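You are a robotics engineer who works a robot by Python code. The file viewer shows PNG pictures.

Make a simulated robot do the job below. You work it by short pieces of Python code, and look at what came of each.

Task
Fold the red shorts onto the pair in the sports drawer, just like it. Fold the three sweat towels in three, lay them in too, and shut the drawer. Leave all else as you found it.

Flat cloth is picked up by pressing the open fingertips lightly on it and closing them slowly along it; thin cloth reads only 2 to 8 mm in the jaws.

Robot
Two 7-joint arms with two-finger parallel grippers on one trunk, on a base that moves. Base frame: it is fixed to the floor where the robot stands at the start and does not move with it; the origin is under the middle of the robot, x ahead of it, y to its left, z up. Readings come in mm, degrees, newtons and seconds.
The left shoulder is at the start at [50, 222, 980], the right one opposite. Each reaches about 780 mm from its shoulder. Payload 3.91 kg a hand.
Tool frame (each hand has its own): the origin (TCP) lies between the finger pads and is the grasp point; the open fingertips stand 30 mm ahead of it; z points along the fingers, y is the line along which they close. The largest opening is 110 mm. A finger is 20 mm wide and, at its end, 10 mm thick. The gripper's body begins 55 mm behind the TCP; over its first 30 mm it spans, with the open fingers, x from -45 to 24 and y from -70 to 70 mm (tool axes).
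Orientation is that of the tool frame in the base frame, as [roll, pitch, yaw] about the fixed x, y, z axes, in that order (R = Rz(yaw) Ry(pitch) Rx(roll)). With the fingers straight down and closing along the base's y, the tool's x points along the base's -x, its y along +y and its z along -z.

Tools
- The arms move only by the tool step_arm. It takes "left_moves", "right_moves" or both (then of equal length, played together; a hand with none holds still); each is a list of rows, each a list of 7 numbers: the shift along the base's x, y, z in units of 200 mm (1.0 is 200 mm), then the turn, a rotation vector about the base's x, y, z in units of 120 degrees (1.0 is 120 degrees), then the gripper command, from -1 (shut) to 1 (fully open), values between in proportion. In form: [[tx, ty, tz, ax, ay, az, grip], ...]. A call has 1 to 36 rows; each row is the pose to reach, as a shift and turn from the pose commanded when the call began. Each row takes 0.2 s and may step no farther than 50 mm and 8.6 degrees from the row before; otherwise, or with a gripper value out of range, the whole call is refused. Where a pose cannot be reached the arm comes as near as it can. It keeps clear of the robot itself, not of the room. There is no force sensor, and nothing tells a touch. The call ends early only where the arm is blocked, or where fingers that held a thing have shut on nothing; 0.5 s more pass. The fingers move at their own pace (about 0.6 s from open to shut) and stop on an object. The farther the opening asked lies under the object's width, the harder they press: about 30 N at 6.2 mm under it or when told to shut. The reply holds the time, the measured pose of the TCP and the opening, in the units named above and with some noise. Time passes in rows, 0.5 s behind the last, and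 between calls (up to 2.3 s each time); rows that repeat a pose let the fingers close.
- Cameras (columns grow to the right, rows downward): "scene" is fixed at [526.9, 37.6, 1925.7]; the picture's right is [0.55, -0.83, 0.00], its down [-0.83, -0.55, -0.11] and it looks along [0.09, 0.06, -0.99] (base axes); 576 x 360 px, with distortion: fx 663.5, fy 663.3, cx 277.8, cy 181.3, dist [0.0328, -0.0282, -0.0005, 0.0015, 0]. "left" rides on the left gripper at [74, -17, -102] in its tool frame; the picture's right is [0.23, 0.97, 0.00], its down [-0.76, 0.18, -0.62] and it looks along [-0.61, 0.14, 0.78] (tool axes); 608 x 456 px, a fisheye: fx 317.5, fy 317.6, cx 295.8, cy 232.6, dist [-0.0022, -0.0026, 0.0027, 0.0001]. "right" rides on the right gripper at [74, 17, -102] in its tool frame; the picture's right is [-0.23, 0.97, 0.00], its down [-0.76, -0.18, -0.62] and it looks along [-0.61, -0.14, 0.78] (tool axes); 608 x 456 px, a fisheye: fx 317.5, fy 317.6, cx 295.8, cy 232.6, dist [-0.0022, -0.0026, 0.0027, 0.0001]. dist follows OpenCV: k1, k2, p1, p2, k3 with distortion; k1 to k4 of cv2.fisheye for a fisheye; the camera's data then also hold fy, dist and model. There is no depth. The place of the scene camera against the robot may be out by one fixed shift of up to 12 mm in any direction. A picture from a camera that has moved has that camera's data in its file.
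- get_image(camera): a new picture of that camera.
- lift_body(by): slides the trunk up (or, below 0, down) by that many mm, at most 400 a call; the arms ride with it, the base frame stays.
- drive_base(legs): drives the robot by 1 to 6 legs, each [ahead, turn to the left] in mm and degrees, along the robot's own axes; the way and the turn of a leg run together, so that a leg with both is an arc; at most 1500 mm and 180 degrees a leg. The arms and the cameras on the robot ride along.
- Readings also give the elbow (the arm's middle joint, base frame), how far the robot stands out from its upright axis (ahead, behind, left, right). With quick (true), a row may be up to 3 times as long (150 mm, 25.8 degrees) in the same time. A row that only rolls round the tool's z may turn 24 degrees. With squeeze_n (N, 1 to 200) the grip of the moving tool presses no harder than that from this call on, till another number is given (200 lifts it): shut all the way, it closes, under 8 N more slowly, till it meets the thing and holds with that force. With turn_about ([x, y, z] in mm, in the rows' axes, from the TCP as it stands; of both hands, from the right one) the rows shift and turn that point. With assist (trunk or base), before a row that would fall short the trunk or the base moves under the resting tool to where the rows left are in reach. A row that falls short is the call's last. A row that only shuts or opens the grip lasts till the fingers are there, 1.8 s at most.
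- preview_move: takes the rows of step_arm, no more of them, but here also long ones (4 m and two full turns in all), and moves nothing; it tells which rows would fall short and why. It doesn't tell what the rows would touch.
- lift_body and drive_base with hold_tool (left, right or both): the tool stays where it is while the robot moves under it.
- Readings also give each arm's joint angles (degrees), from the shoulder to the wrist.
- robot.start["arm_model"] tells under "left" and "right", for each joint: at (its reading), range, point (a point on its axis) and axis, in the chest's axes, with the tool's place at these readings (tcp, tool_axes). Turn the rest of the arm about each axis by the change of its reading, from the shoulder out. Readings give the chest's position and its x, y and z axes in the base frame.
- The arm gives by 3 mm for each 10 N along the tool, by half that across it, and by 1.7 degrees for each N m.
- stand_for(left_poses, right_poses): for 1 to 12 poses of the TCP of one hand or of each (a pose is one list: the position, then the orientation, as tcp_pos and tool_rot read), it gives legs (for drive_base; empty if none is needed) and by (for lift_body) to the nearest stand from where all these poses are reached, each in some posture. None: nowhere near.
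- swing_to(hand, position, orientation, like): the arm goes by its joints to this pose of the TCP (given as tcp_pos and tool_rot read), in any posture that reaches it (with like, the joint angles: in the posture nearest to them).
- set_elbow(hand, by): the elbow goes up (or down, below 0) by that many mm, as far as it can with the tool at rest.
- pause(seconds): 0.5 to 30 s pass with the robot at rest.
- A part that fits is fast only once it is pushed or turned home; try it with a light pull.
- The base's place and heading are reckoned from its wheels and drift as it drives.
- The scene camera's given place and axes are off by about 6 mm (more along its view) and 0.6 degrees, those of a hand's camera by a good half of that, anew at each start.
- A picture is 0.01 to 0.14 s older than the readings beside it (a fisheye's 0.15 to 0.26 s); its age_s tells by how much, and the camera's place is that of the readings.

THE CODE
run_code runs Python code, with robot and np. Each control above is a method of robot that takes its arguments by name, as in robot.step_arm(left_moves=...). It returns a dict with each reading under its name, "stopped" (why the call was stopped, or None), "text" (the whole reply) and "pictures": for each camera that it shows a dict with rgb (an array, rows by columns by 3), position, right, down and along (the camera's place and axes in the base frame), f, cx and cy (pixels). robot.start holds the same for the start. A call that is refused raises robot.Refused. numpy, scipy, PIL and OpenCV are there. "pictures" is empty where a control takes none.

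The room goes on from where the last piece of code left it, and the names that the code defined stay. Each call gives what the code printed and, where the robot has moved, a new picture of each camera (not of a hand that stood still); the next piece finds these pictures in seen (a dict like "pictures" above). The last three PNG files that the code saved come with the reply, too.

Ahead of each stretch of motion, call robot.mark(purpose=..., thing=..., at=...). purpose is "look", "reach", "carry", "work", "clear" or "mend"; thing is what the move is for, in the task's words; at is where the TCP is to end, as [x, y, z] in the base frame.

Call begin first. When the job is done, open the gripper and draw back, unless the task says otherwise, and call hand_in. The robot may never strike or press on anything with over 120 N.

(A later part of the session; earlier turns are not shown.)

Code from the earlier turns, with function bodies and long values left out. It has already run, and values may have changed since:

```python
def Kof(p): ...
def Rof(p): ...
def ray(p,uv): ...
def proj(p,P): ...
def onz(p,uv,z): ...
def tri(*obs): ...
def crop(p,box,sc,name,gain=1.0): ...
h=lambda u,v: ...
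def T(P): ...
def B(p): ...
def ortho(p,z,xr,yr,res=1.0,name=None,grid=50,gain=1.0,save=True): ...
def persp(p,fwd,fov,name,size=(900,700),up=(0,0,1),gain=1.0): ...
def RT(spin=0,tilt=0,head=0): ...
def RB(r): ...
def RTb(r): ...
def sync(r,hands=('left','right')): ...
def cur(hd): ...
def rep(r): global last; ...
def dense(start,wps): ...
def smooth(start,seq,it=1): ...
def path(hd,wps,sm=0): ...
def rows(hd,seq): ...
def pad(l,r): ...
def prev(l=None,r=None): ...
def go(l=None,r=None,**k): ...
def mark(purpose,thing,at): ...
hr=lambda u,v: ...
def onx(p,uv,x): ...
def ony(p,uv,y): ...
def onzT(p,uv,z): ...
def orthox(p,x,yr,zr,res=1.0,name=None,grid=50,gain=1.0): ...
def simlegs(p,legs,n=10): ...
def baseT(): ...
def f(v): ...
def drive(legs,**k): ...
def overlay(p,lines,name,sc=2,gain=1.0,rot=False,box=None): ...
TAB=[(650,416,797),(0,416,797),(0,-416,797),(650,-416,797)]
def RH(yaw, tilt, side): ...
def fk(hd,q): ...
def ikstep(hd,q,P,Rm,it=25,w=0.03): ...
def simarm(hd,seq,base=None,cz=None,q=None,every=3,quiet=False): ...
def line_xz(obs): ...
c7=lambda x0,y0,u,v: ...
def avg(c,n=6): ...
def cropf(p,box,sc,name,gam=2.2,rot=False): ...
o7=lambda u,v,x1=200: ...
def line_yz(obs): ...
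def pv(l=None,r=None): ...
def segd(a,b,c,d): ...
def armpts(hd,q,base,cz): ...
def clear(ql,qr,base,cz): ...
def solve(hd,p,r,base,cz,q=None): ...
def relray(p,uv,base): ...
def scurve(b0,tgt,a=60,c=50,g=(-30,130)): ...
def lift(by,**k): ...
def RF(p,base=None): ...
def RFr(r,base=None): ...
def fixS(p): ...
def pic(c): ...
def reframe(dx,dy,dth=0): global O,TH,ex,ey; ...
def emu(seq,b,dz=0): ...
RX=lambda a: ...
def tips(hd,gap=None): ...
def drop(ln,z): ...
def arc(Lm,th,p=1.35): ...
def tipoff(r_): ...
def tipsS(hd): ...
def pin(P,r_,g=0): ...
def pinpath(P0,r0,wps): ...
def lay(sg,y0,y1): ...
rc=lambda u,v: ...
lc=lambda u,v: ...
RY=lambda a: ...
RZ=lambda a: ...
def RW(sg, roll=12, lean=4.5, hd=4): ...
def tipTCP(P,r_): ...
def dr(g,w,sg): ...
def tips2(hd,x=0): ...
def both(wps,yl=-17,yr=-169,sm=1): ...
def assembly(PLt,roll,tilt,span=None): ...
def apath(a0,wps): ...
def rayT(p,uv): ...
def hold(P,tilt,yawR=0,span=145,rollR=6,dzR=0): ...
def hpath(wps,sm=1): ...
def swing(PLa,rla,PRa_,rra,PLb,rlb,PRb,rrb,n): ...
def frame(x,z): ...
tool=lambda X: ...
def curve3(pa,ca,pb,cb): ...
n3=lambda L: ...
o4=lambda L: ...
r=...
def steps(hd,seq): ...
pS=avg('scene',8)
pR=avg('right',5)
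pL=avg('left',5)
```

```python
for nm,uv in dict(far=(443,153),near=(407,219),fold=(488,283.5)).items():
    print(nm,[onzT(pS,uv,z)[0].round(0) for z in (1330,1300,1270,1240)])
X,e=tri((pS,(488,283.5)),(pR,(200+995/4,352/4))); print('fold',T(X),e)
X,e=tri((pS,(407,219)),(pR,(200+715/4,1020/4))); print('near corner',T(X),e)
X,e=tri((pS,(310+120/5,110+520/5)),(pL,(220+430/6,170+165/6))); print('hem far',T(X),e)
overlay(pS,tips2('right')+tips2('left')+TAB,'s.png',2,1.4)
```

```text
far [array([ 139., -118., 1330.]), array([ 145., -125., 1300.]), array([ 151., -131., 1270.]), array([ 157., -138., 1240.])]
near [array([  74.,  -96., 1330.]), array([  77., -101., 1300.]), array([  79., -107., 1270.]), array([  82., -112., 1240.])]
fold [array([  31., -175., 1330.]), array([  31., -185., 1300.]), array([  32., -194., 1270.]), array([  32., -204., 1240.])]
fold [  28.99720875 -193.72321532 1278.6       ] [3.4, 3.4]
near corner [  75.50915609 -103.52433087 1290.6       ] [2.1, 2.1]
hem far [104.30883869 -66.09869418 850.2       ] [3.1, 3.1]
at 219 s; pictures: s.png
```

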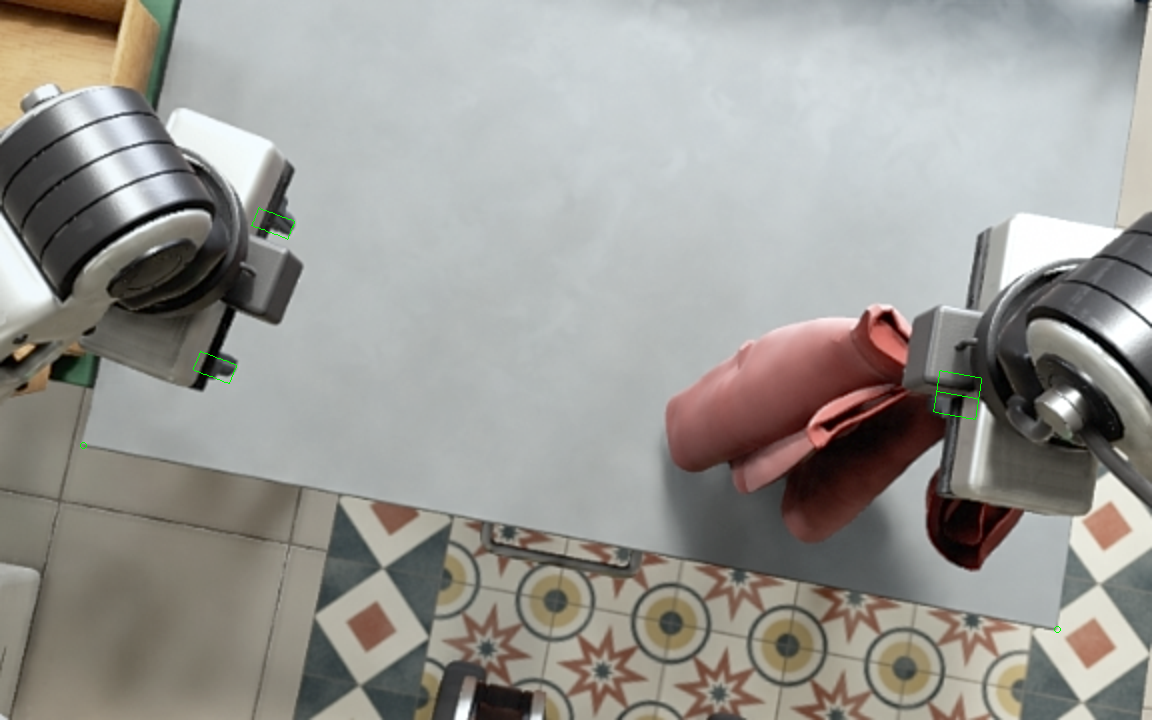

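```python
rU=RT(90,0,0)
def tst(seq,b,dz,hd='right'):
    s=emu(seq,b,dz); t=pv(s,None) if hd=='left' else pv(None,s); return t
for bx in(-289,-330,-360):
  for cz in (1234,1150):
    for P,t in(((-60,-165,900),0),((-60,-165,900),20),((250,-165,830),35),((405,-165,815),0),((405,-165,815),25)):
        p_,r_,g_=pin(P,RT(90,t,180))
        st=cur('right')
        seq=dense(st,[(p_,r_,0,None)])
        q,w,E=simarm('right',seq,base=(bx,-90,0),cz=cz,quiet=True)
        print(bx,cz,P,t,round(w),q.round(0),E[-1].round(0))
```

```text
-289 1234 (-60, -165, 900) 0 47 [ 141.  -23. -146.  134.  -36.    7.  165.] [ -57. -186. 1434.]
-289 1234 (-60, -165, 900) 20 0 [ 113.    7. -142.  122.  -60.   36.  168.] [  41. -336. 1334.]
-289 1234 (250, -165, 830) 35 81 [  71.   -8. -103.   10.  -73.   96.  108.] [  36. -251. 1136.]
-289 1234 (405, -165, 815) 0 104 [ 72.  -7. -94.  11. -92.  64. 109.] [  39. -257. 1142.]
-289 1234 (405, -165, 815) 25 190 [  70.   -7.  -55.   10. -124.   84.  105.] [  41. -261. 1145.]
-289 1150 (-60, -165, 900) 0 0 [ 152.  -14. -143.  141.  -35.   11.  163.] [ -91. -230. 1396.]
-289 1150 (-60, -165, 900) 20 0 [ 126.   13. -135.  127.  -48.   46.  163.] [   7. -367. 1309.]
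-289 1150 (250, -165, 830) 35 71 [  81.  -11. -115.    6.  -55.  109.  108.] [  45. -238. 1095.]
-289 1150 (405, -165, 815) 0 100 [  83.   -7. -110.   13.  -69.   79.  109.] [  51. -258. 1108.]
-289 1150 (405, -165, 815) 25 172 [  77.   -7.  -54.   11. -123.   92.  106.] [  49. -261. 1093.]
-330 1234 (-60, -165, 900) 0 57 [ 128.   -7. -146.  122.  -53.   26.  167.] [ -38. -264. 1402.]
-330 1234 (-60, -165, 900) 20 0 [ 105.   16. -134.  114.  -65.   50.  165.] [   4. -379. 1297.]
-330 1234 (250, -165, 830) 35 118 [ 72.  -8. -94.   8. -82.  95. 107.] [  -3. -252. 1141.]
-330 1234 (405, -165, 815) 0 164 [  77.   -4. -110.   17.  -69.   72.  110.] [   7. -273. 1163.]
-330 1234 (405, -165, 815) 25 266 [  81.   -9. -111.    6.  -56.   96.  104.] [   6. -247. 1180.]
-330 1150 (-60, -165, 900) 0 0 [ 146.   -7. -146.  134.  -44.   19.  164.] [-102. -263. 1384.]
-330 1150 (-60, -165, 900) 20 0 [ 119.   18. -131.  119.  -52.   56.  161.] [ -23. -391. 1279.]
-330 1150 (250, -165, 830) 35 121 [  83.  -12. -112.    4.  -55.  111.  107.] [   5. -233. 1108.]
-330 1150 (405, -165, 815) 0 122 [ 79.  -8. -89.   8. -94.  70. 106.] [   7. -251. 1096.]
-330 1150 (405, -165, 815) 25 254 [  90.   -6. -110.   15.  -54.  101.  109.] [  14. -265. 1141.]
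-360 1234 (-60, -165, 900) 0 45 [ 116.    9. -141.  116.  -71.   39.  169.] [ -37. -349. 1348.]
-360 1234 (-60, -165, 900) 20 0 [ 101.   18. -129.  107.  -66.   57.  161.] [ -26. -392. 1277.]
-360 1234 (250, -165, 830) 35 145 [  71.   -6.  -73.   11. -103.   95.  108.] [ -31. -261. 1142.]
-360 1234 (405, -165, 815) 0 179 [  77.   -3. -111.   18.  -70.   65.  110.] [ -23. -279. 1158.]
-360 1234 (405, -165, 815) 25 256 [  70.   -9.  -16.    9. -164.   82.  102.] [ -28. -262. 1151.]
-360 1150 (-60, -165, 900) 0 0 [ 140.    0. -145.  128.  -54.   27.  168.] [-105. -302. 1366.]
-360 1150 (-60, -165, 900) 20 0 [ 115.   20. -128.  112.  -53.   62.  158.] [ -47. -400. 1260.]
-360 1150 (250, -165, 830) 35 125 [  75.   -9.  -38.    9. -136.  106.  106.] [ -23. -253. 1092.]
-360 1150 (405, -165, 815) 0 183 [  84.  -10. -111.    3.  -62.   83.  103.] [ -23. -240. 1115.]
-360 1150 (405, -165, 815) 25 239 [  75.   -9.  -15.   12. -164.   90.  102.] [ -22. -262. 1092.]
at 219 s; pictures: none, as the robot has not moved
```

```python
st=cur('right')
for bx in(-230,-250):
  for cz in (1234,1150,1090):
    for P,t in(((380,-215,815),0),((405,-215,815),0),((405,-215,815),-12),((300,-215,825),15)):
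        p_,r_,g_=pin(P,RT(90,t,180))
        seq=dense(st,[(p_,r_,0,None)])
        q,w,E=simarm('right',seq,base=(bx,-90,0),cz=cz,quiet=True)
        print(bx,cz,P,t,round(w),q.round(0),E[-1].round(0))
print(robot.start['arm_model']['right'])
```

```text
-230 1234 (380, -215, 815) 0 21 [  70.   -8. -105.    3.  -78.   70.  101.] [  93. -253. 1129.]
-230 1234 (405, -215, 815) 0 40 [  72.   -4. -102.   10.  -83.   67.  105.] [  99. -271. 1136.]
-230 1234 (405, -215, 815) -12 0 [  70.   -4. -102.   11.  -88.   57.  108.] [  96. -270. 1129.]
-230 1234 (300, -215, 825) 15 0 [  74.    2. -110.   25.  -73.   81.  112.] [ 104. -304. 1144.]
-230 1150 (380, -215, 815) 0 0 [  82.    2. -107.   25.  -78.   75.  112.] [ 114. -303. 1101.]
-230 1150 (405, -215, 815) 0 18 [  80.   -5. -105.    9.  -78.   76.  104.] [ 109. -267. 1091.]
-230 1150 (405, -215, 815) -12 0 [  83.    9. -107.   41.  -87.   63.  124.] [ 114. -342. 1108.]
-230 1150 (300, -215, 825) 15 0 [  86.   10. -113.   45.  -67.   84.  121.] [ 115. -347. 1123.]
-230 1090 (380, -215, 815) 0 0 [  89.    6. -109.   34.  -74.   79.  117.] [ 118. -325. 1081.]
-230 1090 (405, -215, 815) 0 11 [  85.   -8. -108.    4.  -72.   84.  101.] [ 111. -255. 1057.]
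-230 1090 (405, -215, 815) -12 0 [  91.   12. -109.   47.  -84.   67.  126.] [ 115. -355. 1087.]
-230 1090 (300, -215, 825) 15 0 [  94.   12. -114.   50.  -63.   87.  123.] [ 115. -358. 1102.]
-250 1234 (380, -215, 815) 0 35 [  71.   -4. -102.   10.  -83.   67.  105.] [  79. -272. 1136.]
-250 1234 (405, -215, 815) 0 58 [  72.   -4. -100.   10.  -85.   66.  105.] [  80. -273. 1138.]
-250 1234 (405, -215, 815) -12 19 [  70.   -4. -101.   10.  -88.   56.  107.] [  77. -270. 1131.]
-250 1234 (300, -215, 825) 15 13 [  71.   -6. -110.    7.  -71.   84.  103.] [  76. -262. 1133.]
-250 1150 (380, -215, 815) 0 13 [  80.   -4. -105.   12.  -78.   76.  106.] [  90. -274. 1093.]
-250 1150 (405, -215, 815) 0 45 [  81.   -2. -108.   15.  -73.   77.  106.] [  92. -282. 1099.]
-250 1150 (405, -215, 815) -12 0 [  80.    1. -105.   23.  -85.   64.  113.] [  93. -300. 1095.]
-250 1150 (300, -215, 825) 15 0 [  83.    4. -111.   30.  -68.   87.  114.] [  95. -314. 1109.]
-250 1090 (380, -215, 815) 0 5 [  85.   -6. -108.    6.  -73.   83.  103.] [  92. -260. 1059.]
-250 1090 (405, -215, 815) 0 34 [  87.   -2. -109.   16.  -71.   82.  107.] [  96. -284. 1069.]
-250 1090 (405, -215, 815) -12 0 [  88.    6. -107.   34.  -83.   69.  118.] [  98. -325. 1075.]
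-250 1090 (300, -215, 825) 15 0 [  91.    7. -113.   38.  -64.   91.  117.] [  98. -331. 1089.]
{'at': [126.8, 22.68, -103.94, 79.72, -57.15, 97.58, -125.03], 'range': [[-66.0, 170.0], [-23.0, 147.0], [-147.0, 147.0], [2.0, 144.0], [-164.0, 164.0], [-115.0, 115.0], [-172.0, 172.0]], 'point': [[50.0, -157.8, 0.0], [50.0, -222.2, 0.0], [116.0, -256.7, 49.3], [278.8, -319.1, 165.1], [344.1, -255.0, 187.8], [455.5, -95.9, 213.1], [455.4, -96.1, 158.1]], 'axis': [[0.0, -1.0, 0.0], [0.599, 0.0, -0.8008], [0.7388, -0.3856, 0.5526], [-0.507, 0.2222, 0.8328], [0.5687, 0.8123, 0.1295], [-0.8192, 0.5736, -0.0003], [-0.0012, -0.0022, -1.0]], 'slides': [False, False, False, False, False, False, False], 'tcp': [455.3, -96.4, 23.1], 'tool_axes': [[-1.0, -0.0006, 0.0012], [-0.0006, 1.0, -0.0022], [-0.0012, -0.0022, -1.0]]}
at 219 s; pictures: none, as the robot has not moved
```

```python
mark('carry','red shorts',pin((-70,-215,990),RT(90,15,180))[0])
drive([[-60,0]])
p0=cur('right')[0]
r=path('right',[(*pin((-40,-200,1300),RT(90,8,180)),4),(*pin((-78,-215,1270),RT(90,15,180)),2),(*pin((-78,-215,1090),RT(90,20,180)),6)],1)
print(steps('right',r),pv(None,r)); q,w,E=simarm('right',r)
```

```text
t 220.3 stopped None
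  left T [  38.8  189.9 1280.6] cmd [  38.8  189.9 1280.6] gap 68.4 q [134.0, 55.1, -101.9, 97.7, 118.2, -110.5, -55.1] elb [-163.  366. 1361.]
  right T [  50.6 -165.6 1327. ] cmd [  50.6 -165.6 1327. ] gap 5.4 q [149.8, 16.1, -121.7, 81.0, -34.0, 93.8, 139.8] elb [-143. -378. 1480.]
  base T [-350.  -89.] 0.3 chest z 1234.1 out [460.0, 290.0, 520.0, 360.0]
(np.float64(30.1), np.float64(3.2)) every row is in reach
0 [  29. -174. 1327.] [ 150.   20. -118.   85.  -35.   96.  143.] err 0 0 elb [-146. -396. 1476.]
3 [ -35. -200. 1322.] [ 151.   29. -113.   98.  -31.  100.  151.] err 0 0 elb [-160. -441. 1465.]
6 [ -71. -215. 1265.] [ 147.   36. -114.  111.  -30.   95.  155.] err 0 0 elb [-154. -470. 1441.]
9 [ -70. -215. 1175.] [ 138.   37. -119.  120.  -38.   83.  156.] err 0 0 elb [-124. -474. 1413.]
11 [ -69. -215. 1114.] [ 131.   36. -123.  123.  -45.   76.  157.] err 0 0 elb [ -99. -470. 1390.]
at 221 s; pictures: scene, right, left
```

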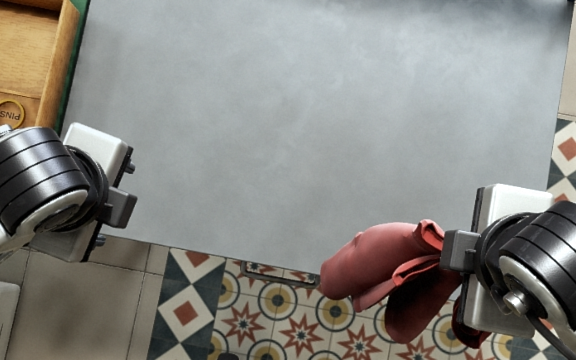

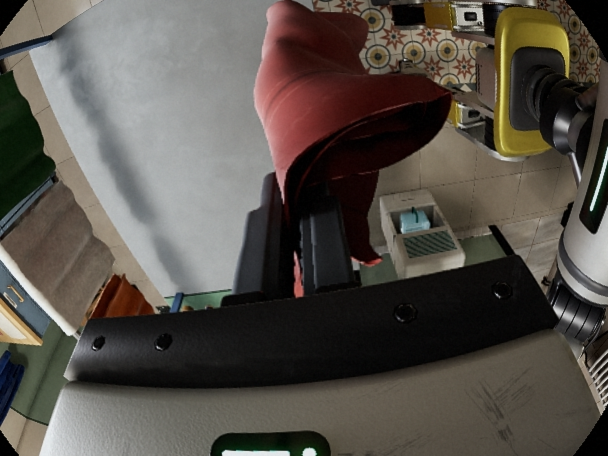

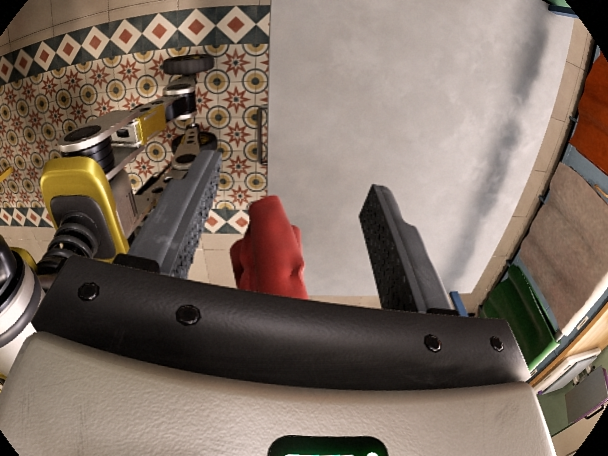

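```python
o=go(None,r)
lift(-100)
pS=avg('scene',3); pL=avg('left',3); pR=avg('right',3)
cropf(pS,(250,120,576,360),4,'s.png',1.5); cropf(pL,(150,100,450,330),4,'l.png',1.5); cropf(pR,(0,0,608,456),2,'r.png',1.8)
```

```text
t 227.7 stopped None
  left T [  38.3  189.9 1280.7] cmd [  38.8  189.9 1280.6] gap 68.4 q [134.0, 55.1, -101.9, 97.7, 118.2, -110.6, -55.1] elb [-163.  366. 1360.]
  right T [ -68.5 -215.2 1115.3] cmd [ -69.1 -215.  1114.4] gap 5.4 q [136.9, 31.6, -129.6, 122.8, -40.2, 71.0, 152.1] elb [-110. -454. 1416.]
  base T [-350.  -89.] 0.3 chest z 1234.0 out [450.0, 290.0, 520.0, 440.0]
t 229.9 stopped None
  left T [  38.3  189.7 1181.5] cmd [  38.3  189.7 1181.5] gap 68.4 q [134.1, 55.0, -102.0, 97.6, 118.2, -110.5, -55.1] elb [-163.  366. 1261.]
  right T [ -68.3 -215.2 1016.3] cmd [ -68.3 -215.2 1016.3] gap 5.4 q [137.3, 31.3, -129.9, 122.7, -39.9, 70.9, 151.8] elb [-111. -453. 1318.]
  base T [-350.  -89.] 0.3 chest z 1134.2 out [450.0, 290.0, 520.0, 430.0]
at 232 s; pictures: scene, right, left, s.png, l.png, r.png
```

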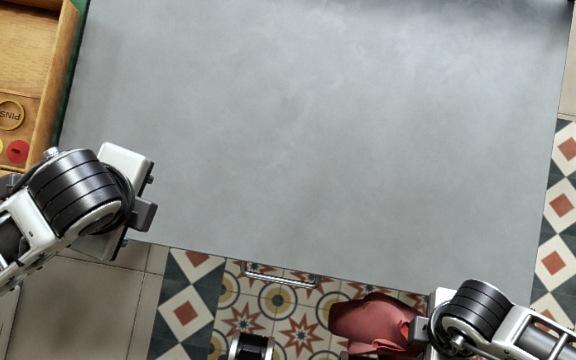

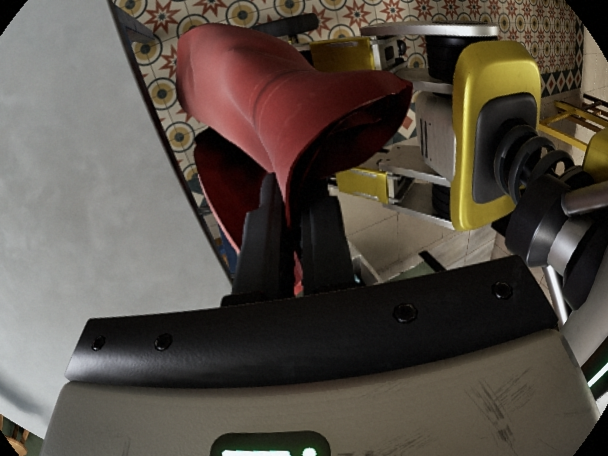

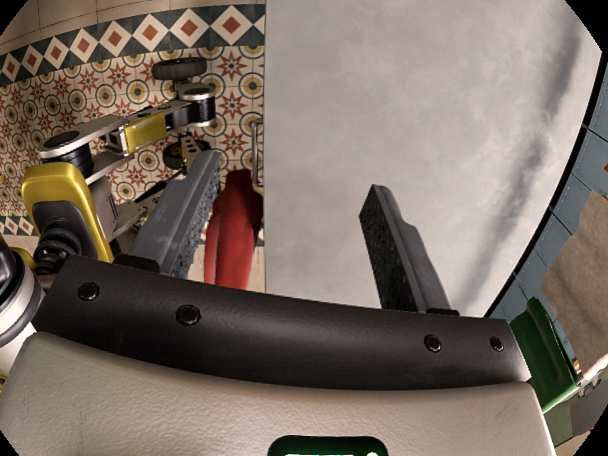

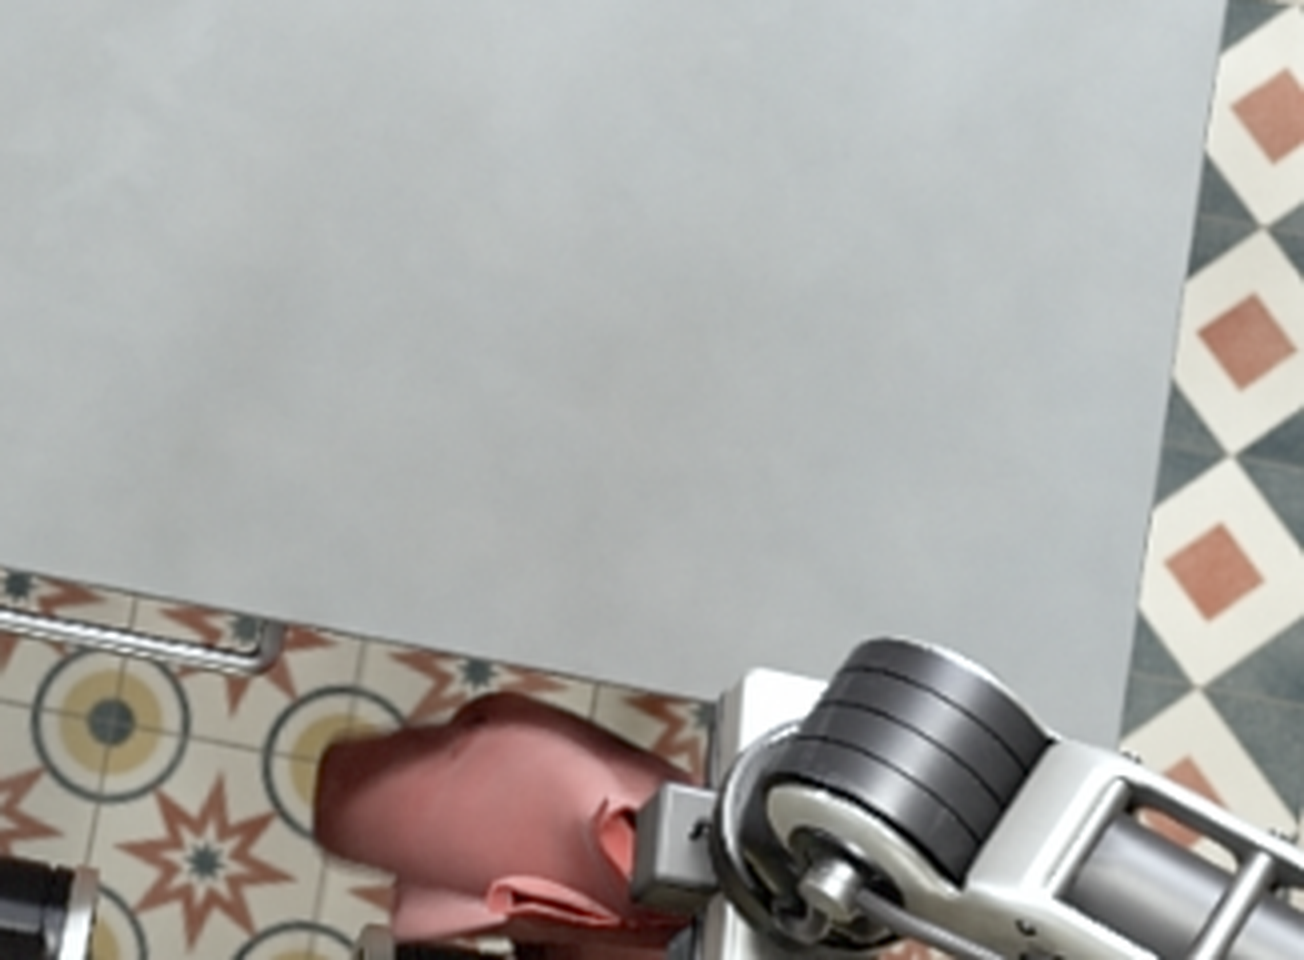

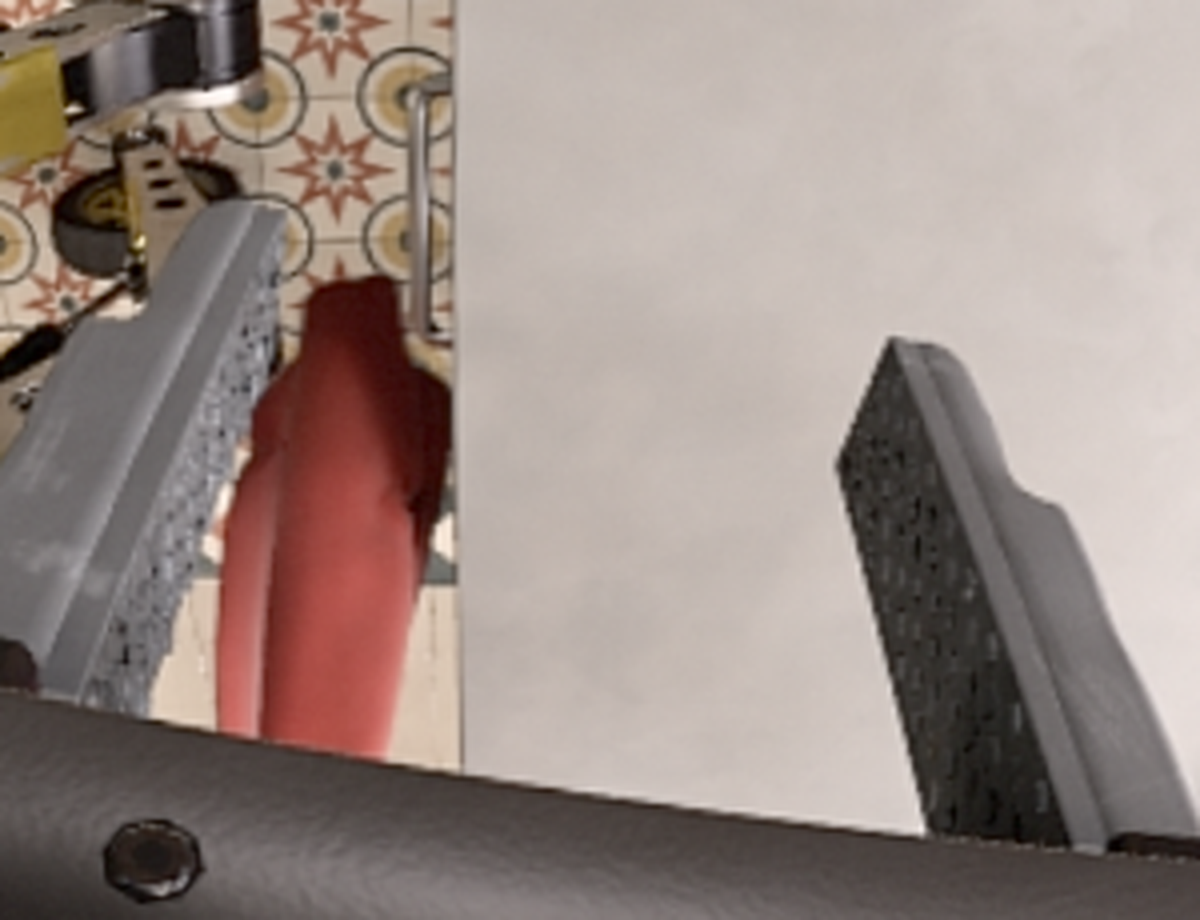

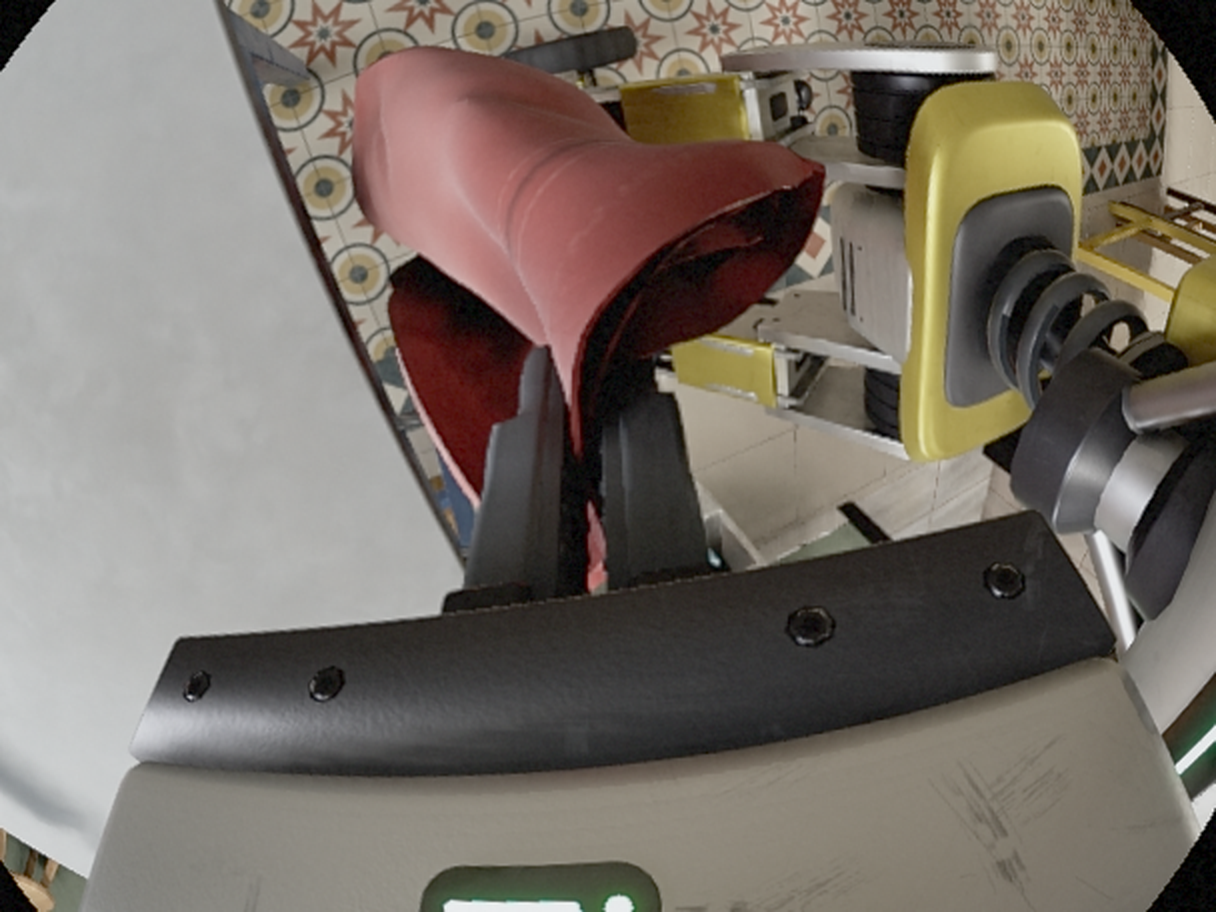

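```python
r=path('right',[(*pin((-62,-215,890),RT(90,30,180)),4),(*pin((-15,-215,848),RT(90,42,180)),4),(*pin((40,-215,835),RT(90,42,180)),4),(*pin((125,-215,830),RT(90,36,180)),6)],1)
print(steps('right',r),pv(None,r)); q,w,E=simarm('right',r)
if w<3:
    mark('work','red shorts',r[-1][0]); o=go(None,r)
    pS=avg('scene',3); pL=avg('left',3); pR=avg('right',3)
    cropf(pS,(250,120,576,360),4,'s.png',1.5); cropf(pL,(150,100,450,330),4,'l.png',1.5); cropf(pR,(0,0,608,456),2,'r.png',1.8)
```

```text
(np.float64(26.4), np.float64(3.0)) every row is in reach
0 [ -63. -215.  990.] [ 131.   31. -130.  121.  -43.   71.  152.] err 0 0 elb [ -92. -452. 1296.]
3 [ -47. -215.  916.] [ 113.   30. -128.  111.  -49.   72.  149.] err 0 0 elb [ -48. -445. 1225.]
6 [ -10. -215.  879.] [  99.   27. -123.   93.  -49.   83.  141.] err 0 0 elb [ -27. -429. 1164.]
9 [  30. -215.  861.] [  91.   23. -118.   77.  -50.   92.  135.] err 0 0 elb [ -16. -407. 1130.]
12 [  71. -215.  854.] [  87.   18. -115.   62.  -53.   97.  129.] err 0 0 elb [ -10. -382. 1112.]
15 [ 113. -215.  852.] [  85.   12. -113.   47.  -56.  101.  122.] err 0 0 elb [  -5. -351. 1100.]
17 [ 140. -215.  851.] [  82.    5. -111.   32.  -60.  105.  116.] err 0 0 elb [  -4. -319. 1088.]
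t 236.3 stopped None
  left T [  38.3  190.  1180.8] cmd [  38.3  189.7 1181.5] gap 68.4 q [134.1, 55.0, -102.0, 97.6, 118.2, -110.5, -55.1] elb [-163.  366. 1261.]
  right T [ 139.5 -214.4  850.4] cmd [ 140.3 -215.   851. ] gap 5.4 q [85.5, 3.2, -124.2, 31.7, -47.2, 102.1, 113.7] elb [  -2. -312. 1099.]
  base T [-350.  -89.] 0.3 chest z 1133.6 out [660.0, 290.0, 520.0, 300.0]
at 240 s; pictures: scene, right, s.png, l.png, r.png
```

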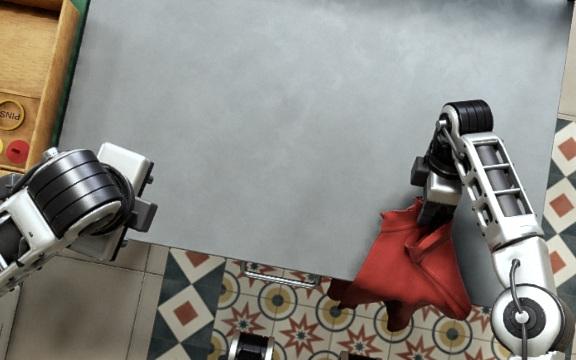

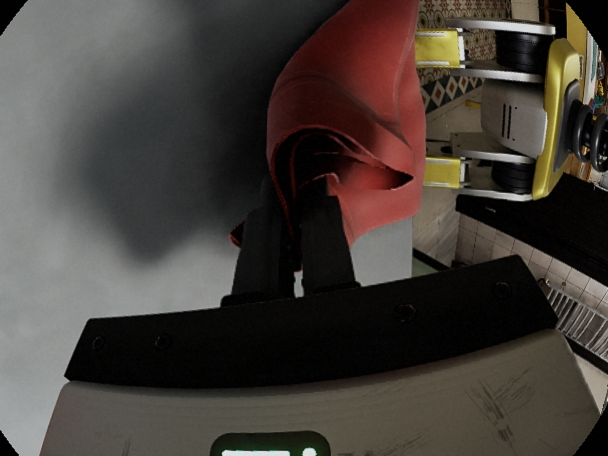

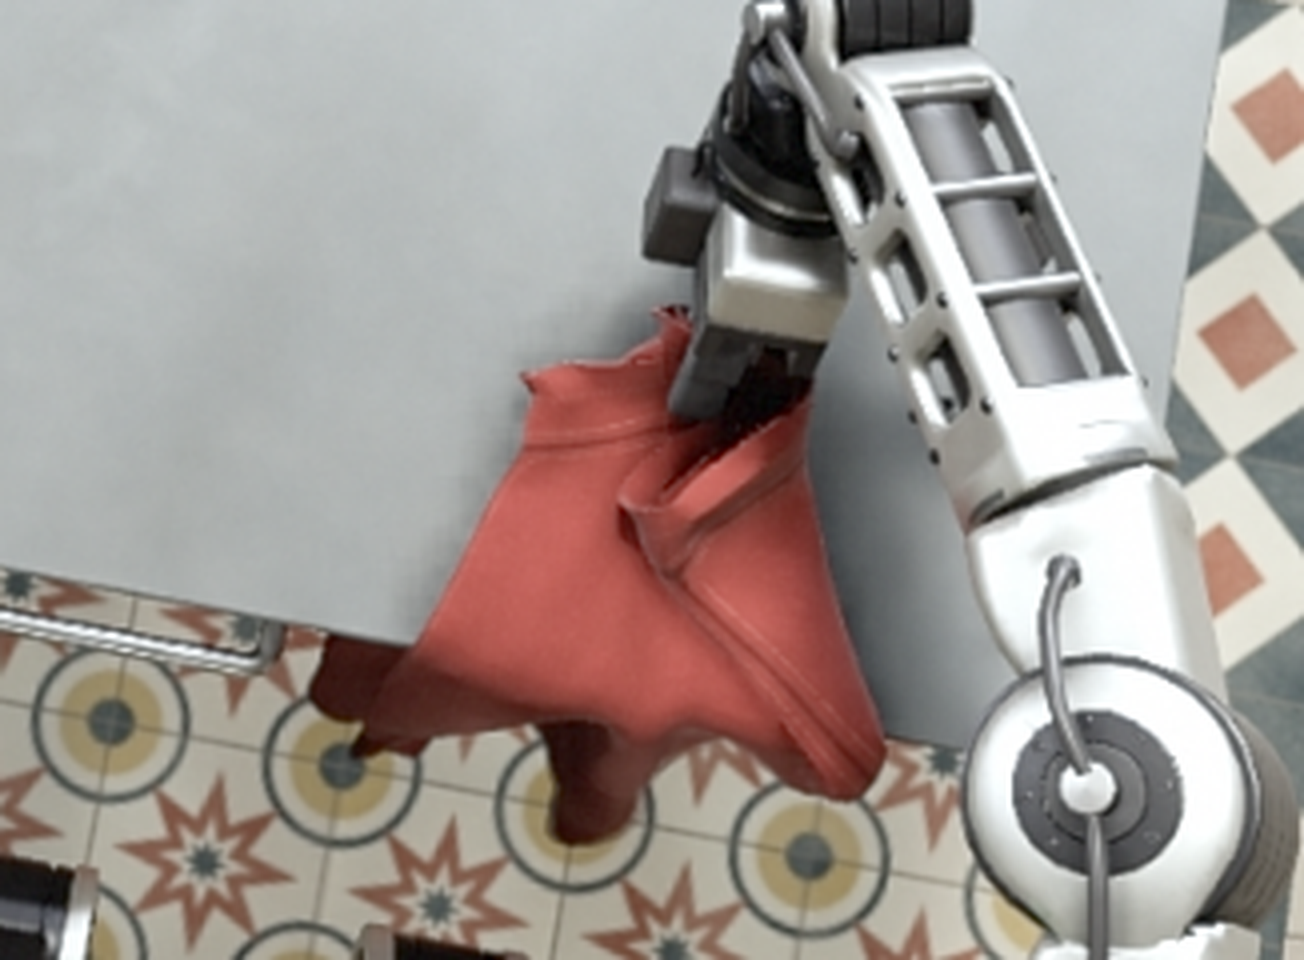

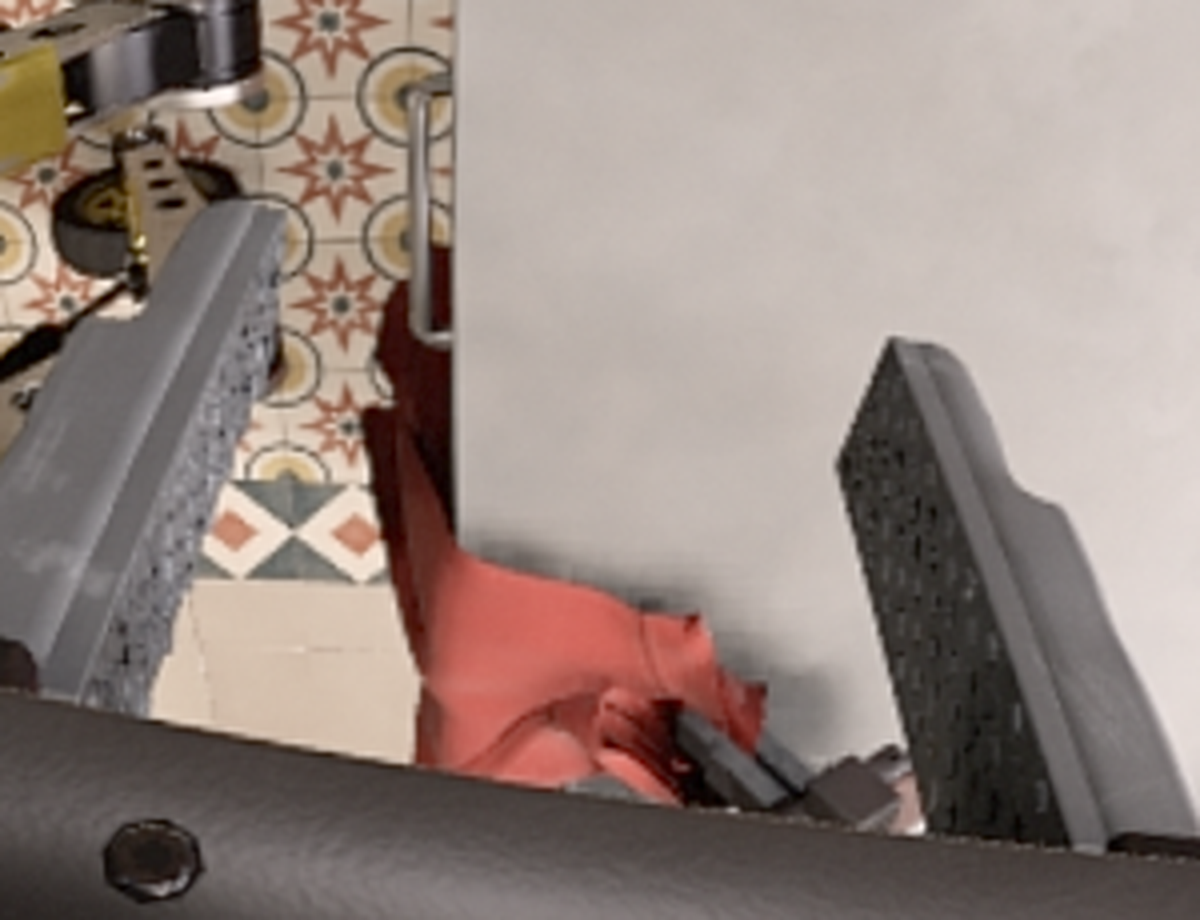

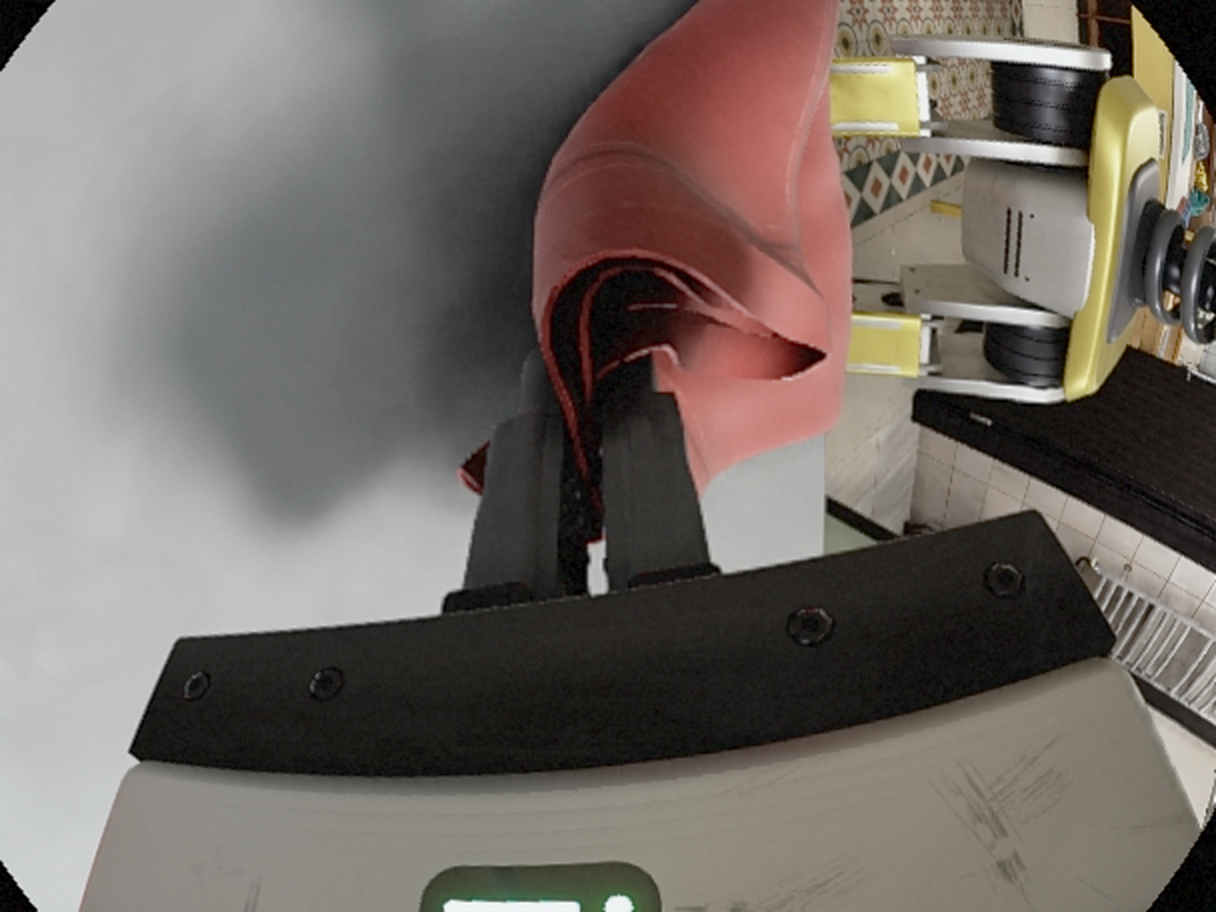

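```python
pS=avg('scene',8); pL=avg('left',6); pR=avg('right',6)
cropf(pS,(340,170,480,330),7,'s.png',1.7); cropf(pL,(235,190,375,310),9,'l.png',1.8); cropf(pR,(200,100,440,300),5,'r.png',2.6)
X,e=tri((pS,(417.5,198)),(pL,(340,272.5)),(pR,(231,236))); print('low corner',T(X),e)
X,e=tri((pS,(250+527/4,120+378/4)),(pL,(150+695/4,100+618/4))); print('top corner',T(X),e)
X,e=tri((pS,(250+622/4,120+500/4)),(pR,(413,178))); print('fold corner',T(X),e)
```

```text
low corner [ 156.7105192  -201.72636053  817.3       ] [1.6, 1.7, 2.2]
top corner [ 115.22905118 -145.3542237   826.9       ] [1.3, 1.3]
fold corner [  69.01449539 -192.33874064  851.        ] [6.4, 6.4]
at 240 s; pictures: s.png, l.png, r.png
```

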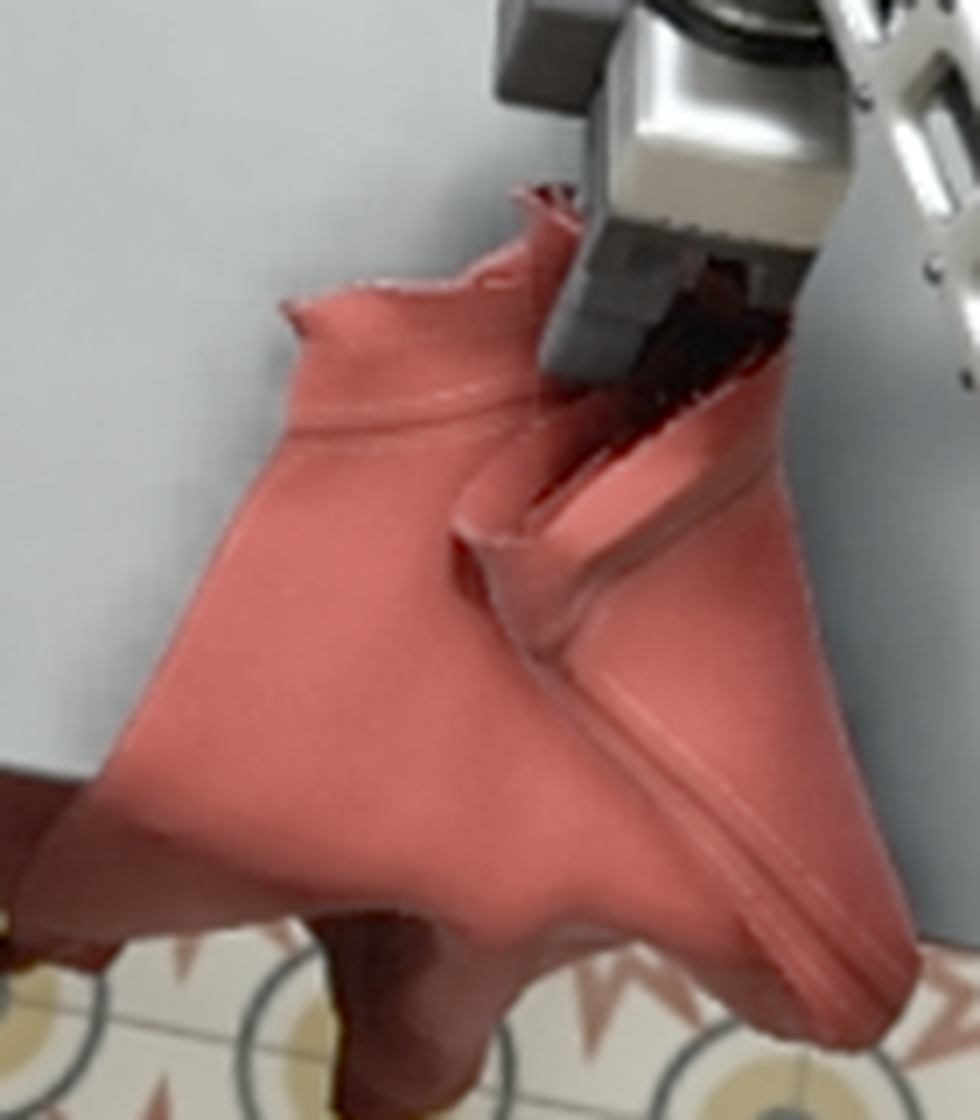

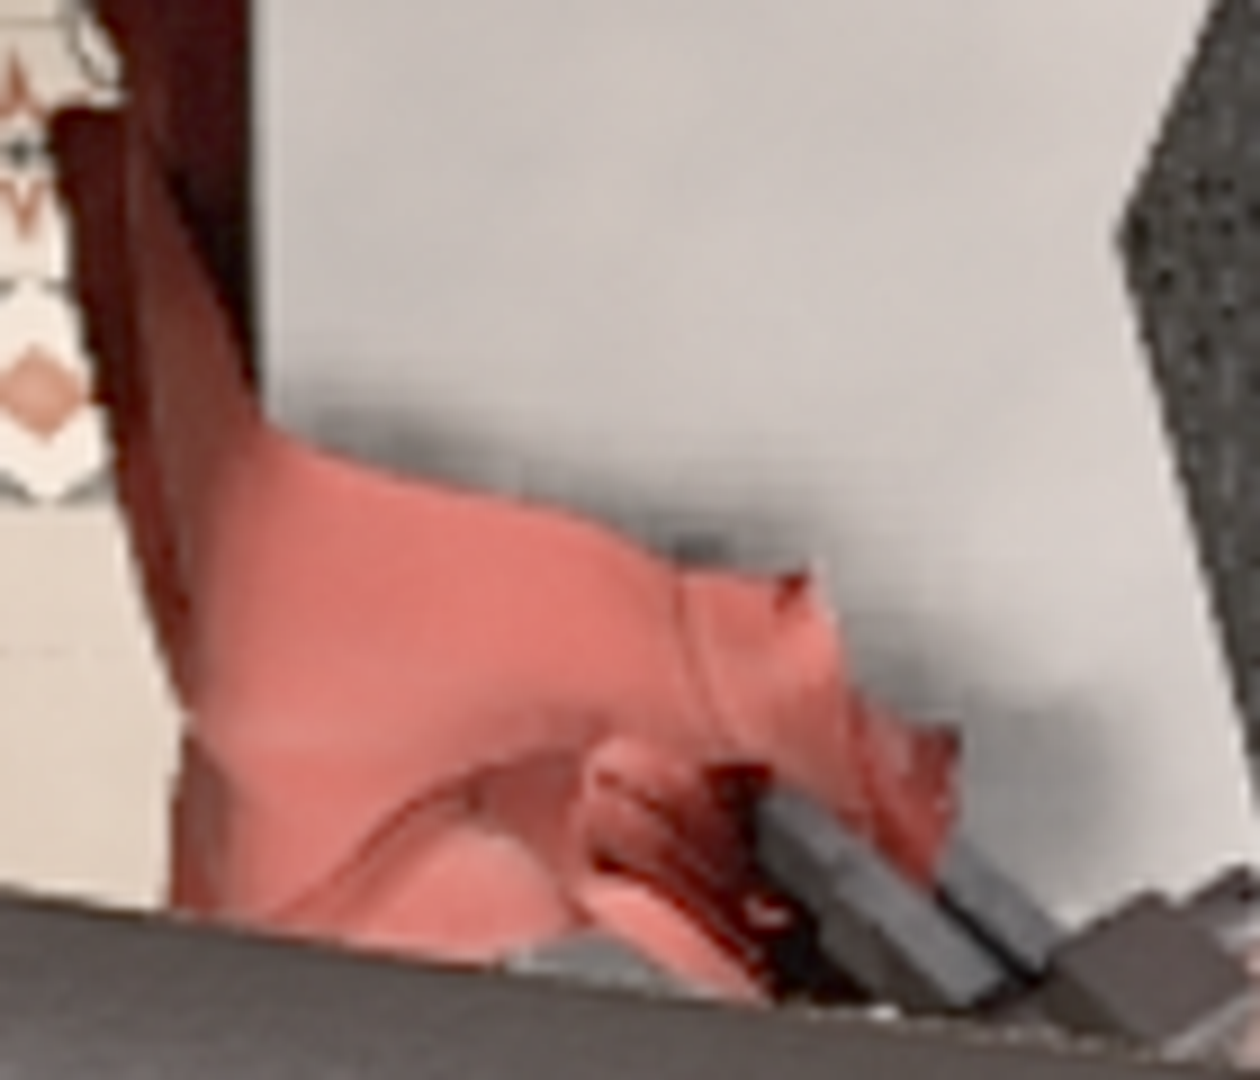

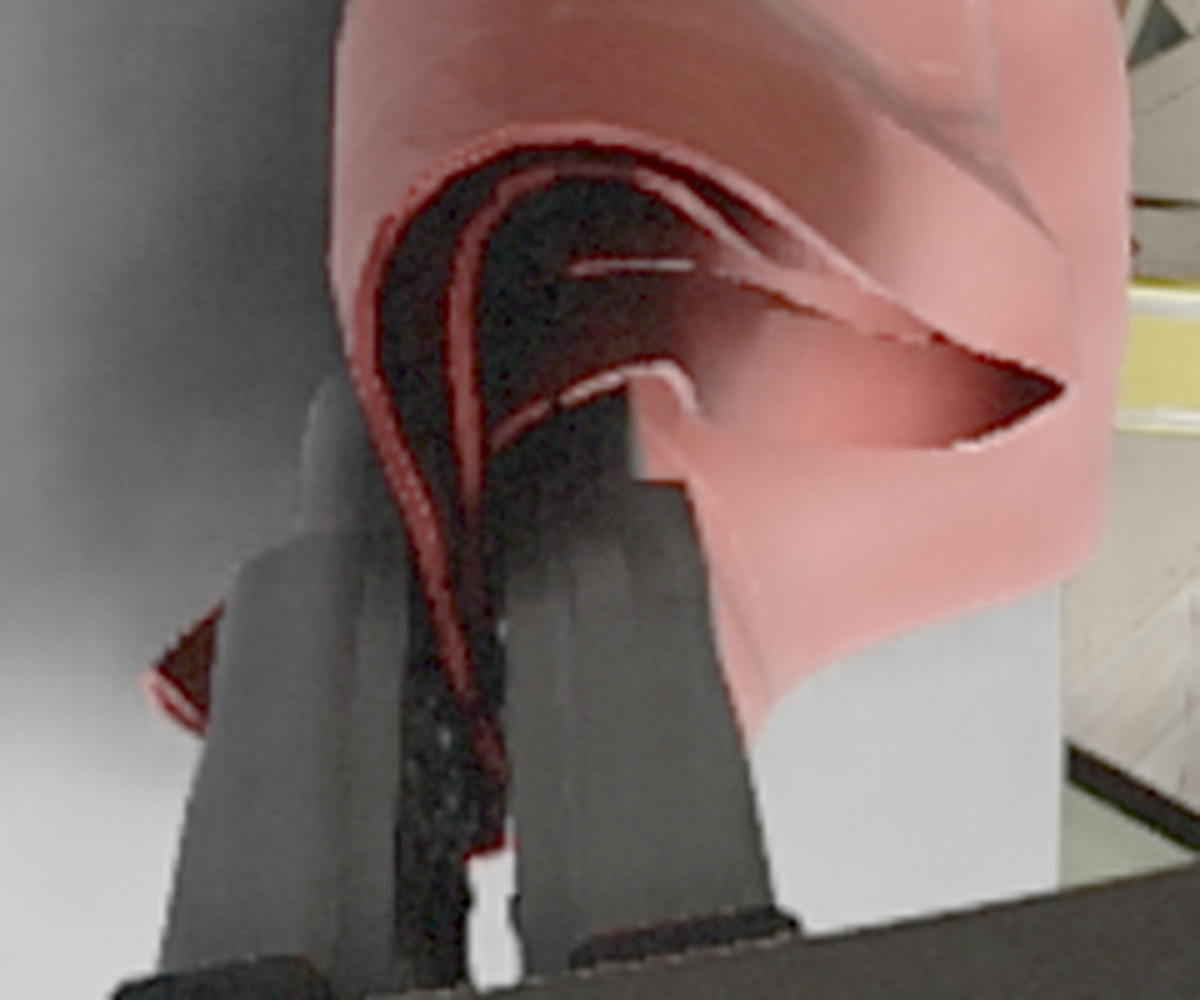

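```python
mark('work','red shorts',(400,-215,840))
drive([[120,0]])
r=path('right',[(*pin((300,-215,828),RT(90,22,180)),4),(*pin((345,-215,826),RT(90,6,180)),4)],1)
print(steps('right',r),pv(None,r)); q,w,E=simarm('right',r)
pS=avg('scene',3); cropf(pS,(250,60,576,360),4,'s.png',1.5)
```

```text
t 241.8 stopped None
  left T [ 155.1  189.6 1180.6] cmd [ 155.1  189.6 1180.6] gap 68.4 q [134.1, 55.0, -102.0, 97.6, 118.2, -110.5, -55.1] elb [ -46.  365. 1261.]
  right T [ 256.7 -215.   850.7] cmd [ 256.7 -215.   850.7] gap 5.4 q [85.7, 3.4, -124.3, 32.0, -47.3, 101.9, 113.8] elb [ 114. -313. 1100.]
  base T [-233.  -91.] -0.1 chest z 1133.5 out [660.0, 290.0, 520.0, 300.0]
(np.float64(13.3), np.float64(4.0)) every row is in reach
0 [ 270. -215.  851.] [  85.    2. -120.   28.  -53.  102.  113.] err 0 0 elb [ 112. -307. 1095.]
3 [ 309. -215.  852.] [  84.    1. -111.   24.  -65.   96.  111.] err 0 0 elb [ 112. -301. 1093.]
6 [ 338. -215.  852.] [  85.    6. -106.   34.  -75.   86.  117.] err 0 0 elb [ 113. -327. 1102.]
7 [ 348. -215.  852.] [  85.    8. -104.   37.  -78.   82.  119.] err 0 0 elb [ 112. -335. 1103.]
at 244 s; pictures: scene, right, left, s.png
```

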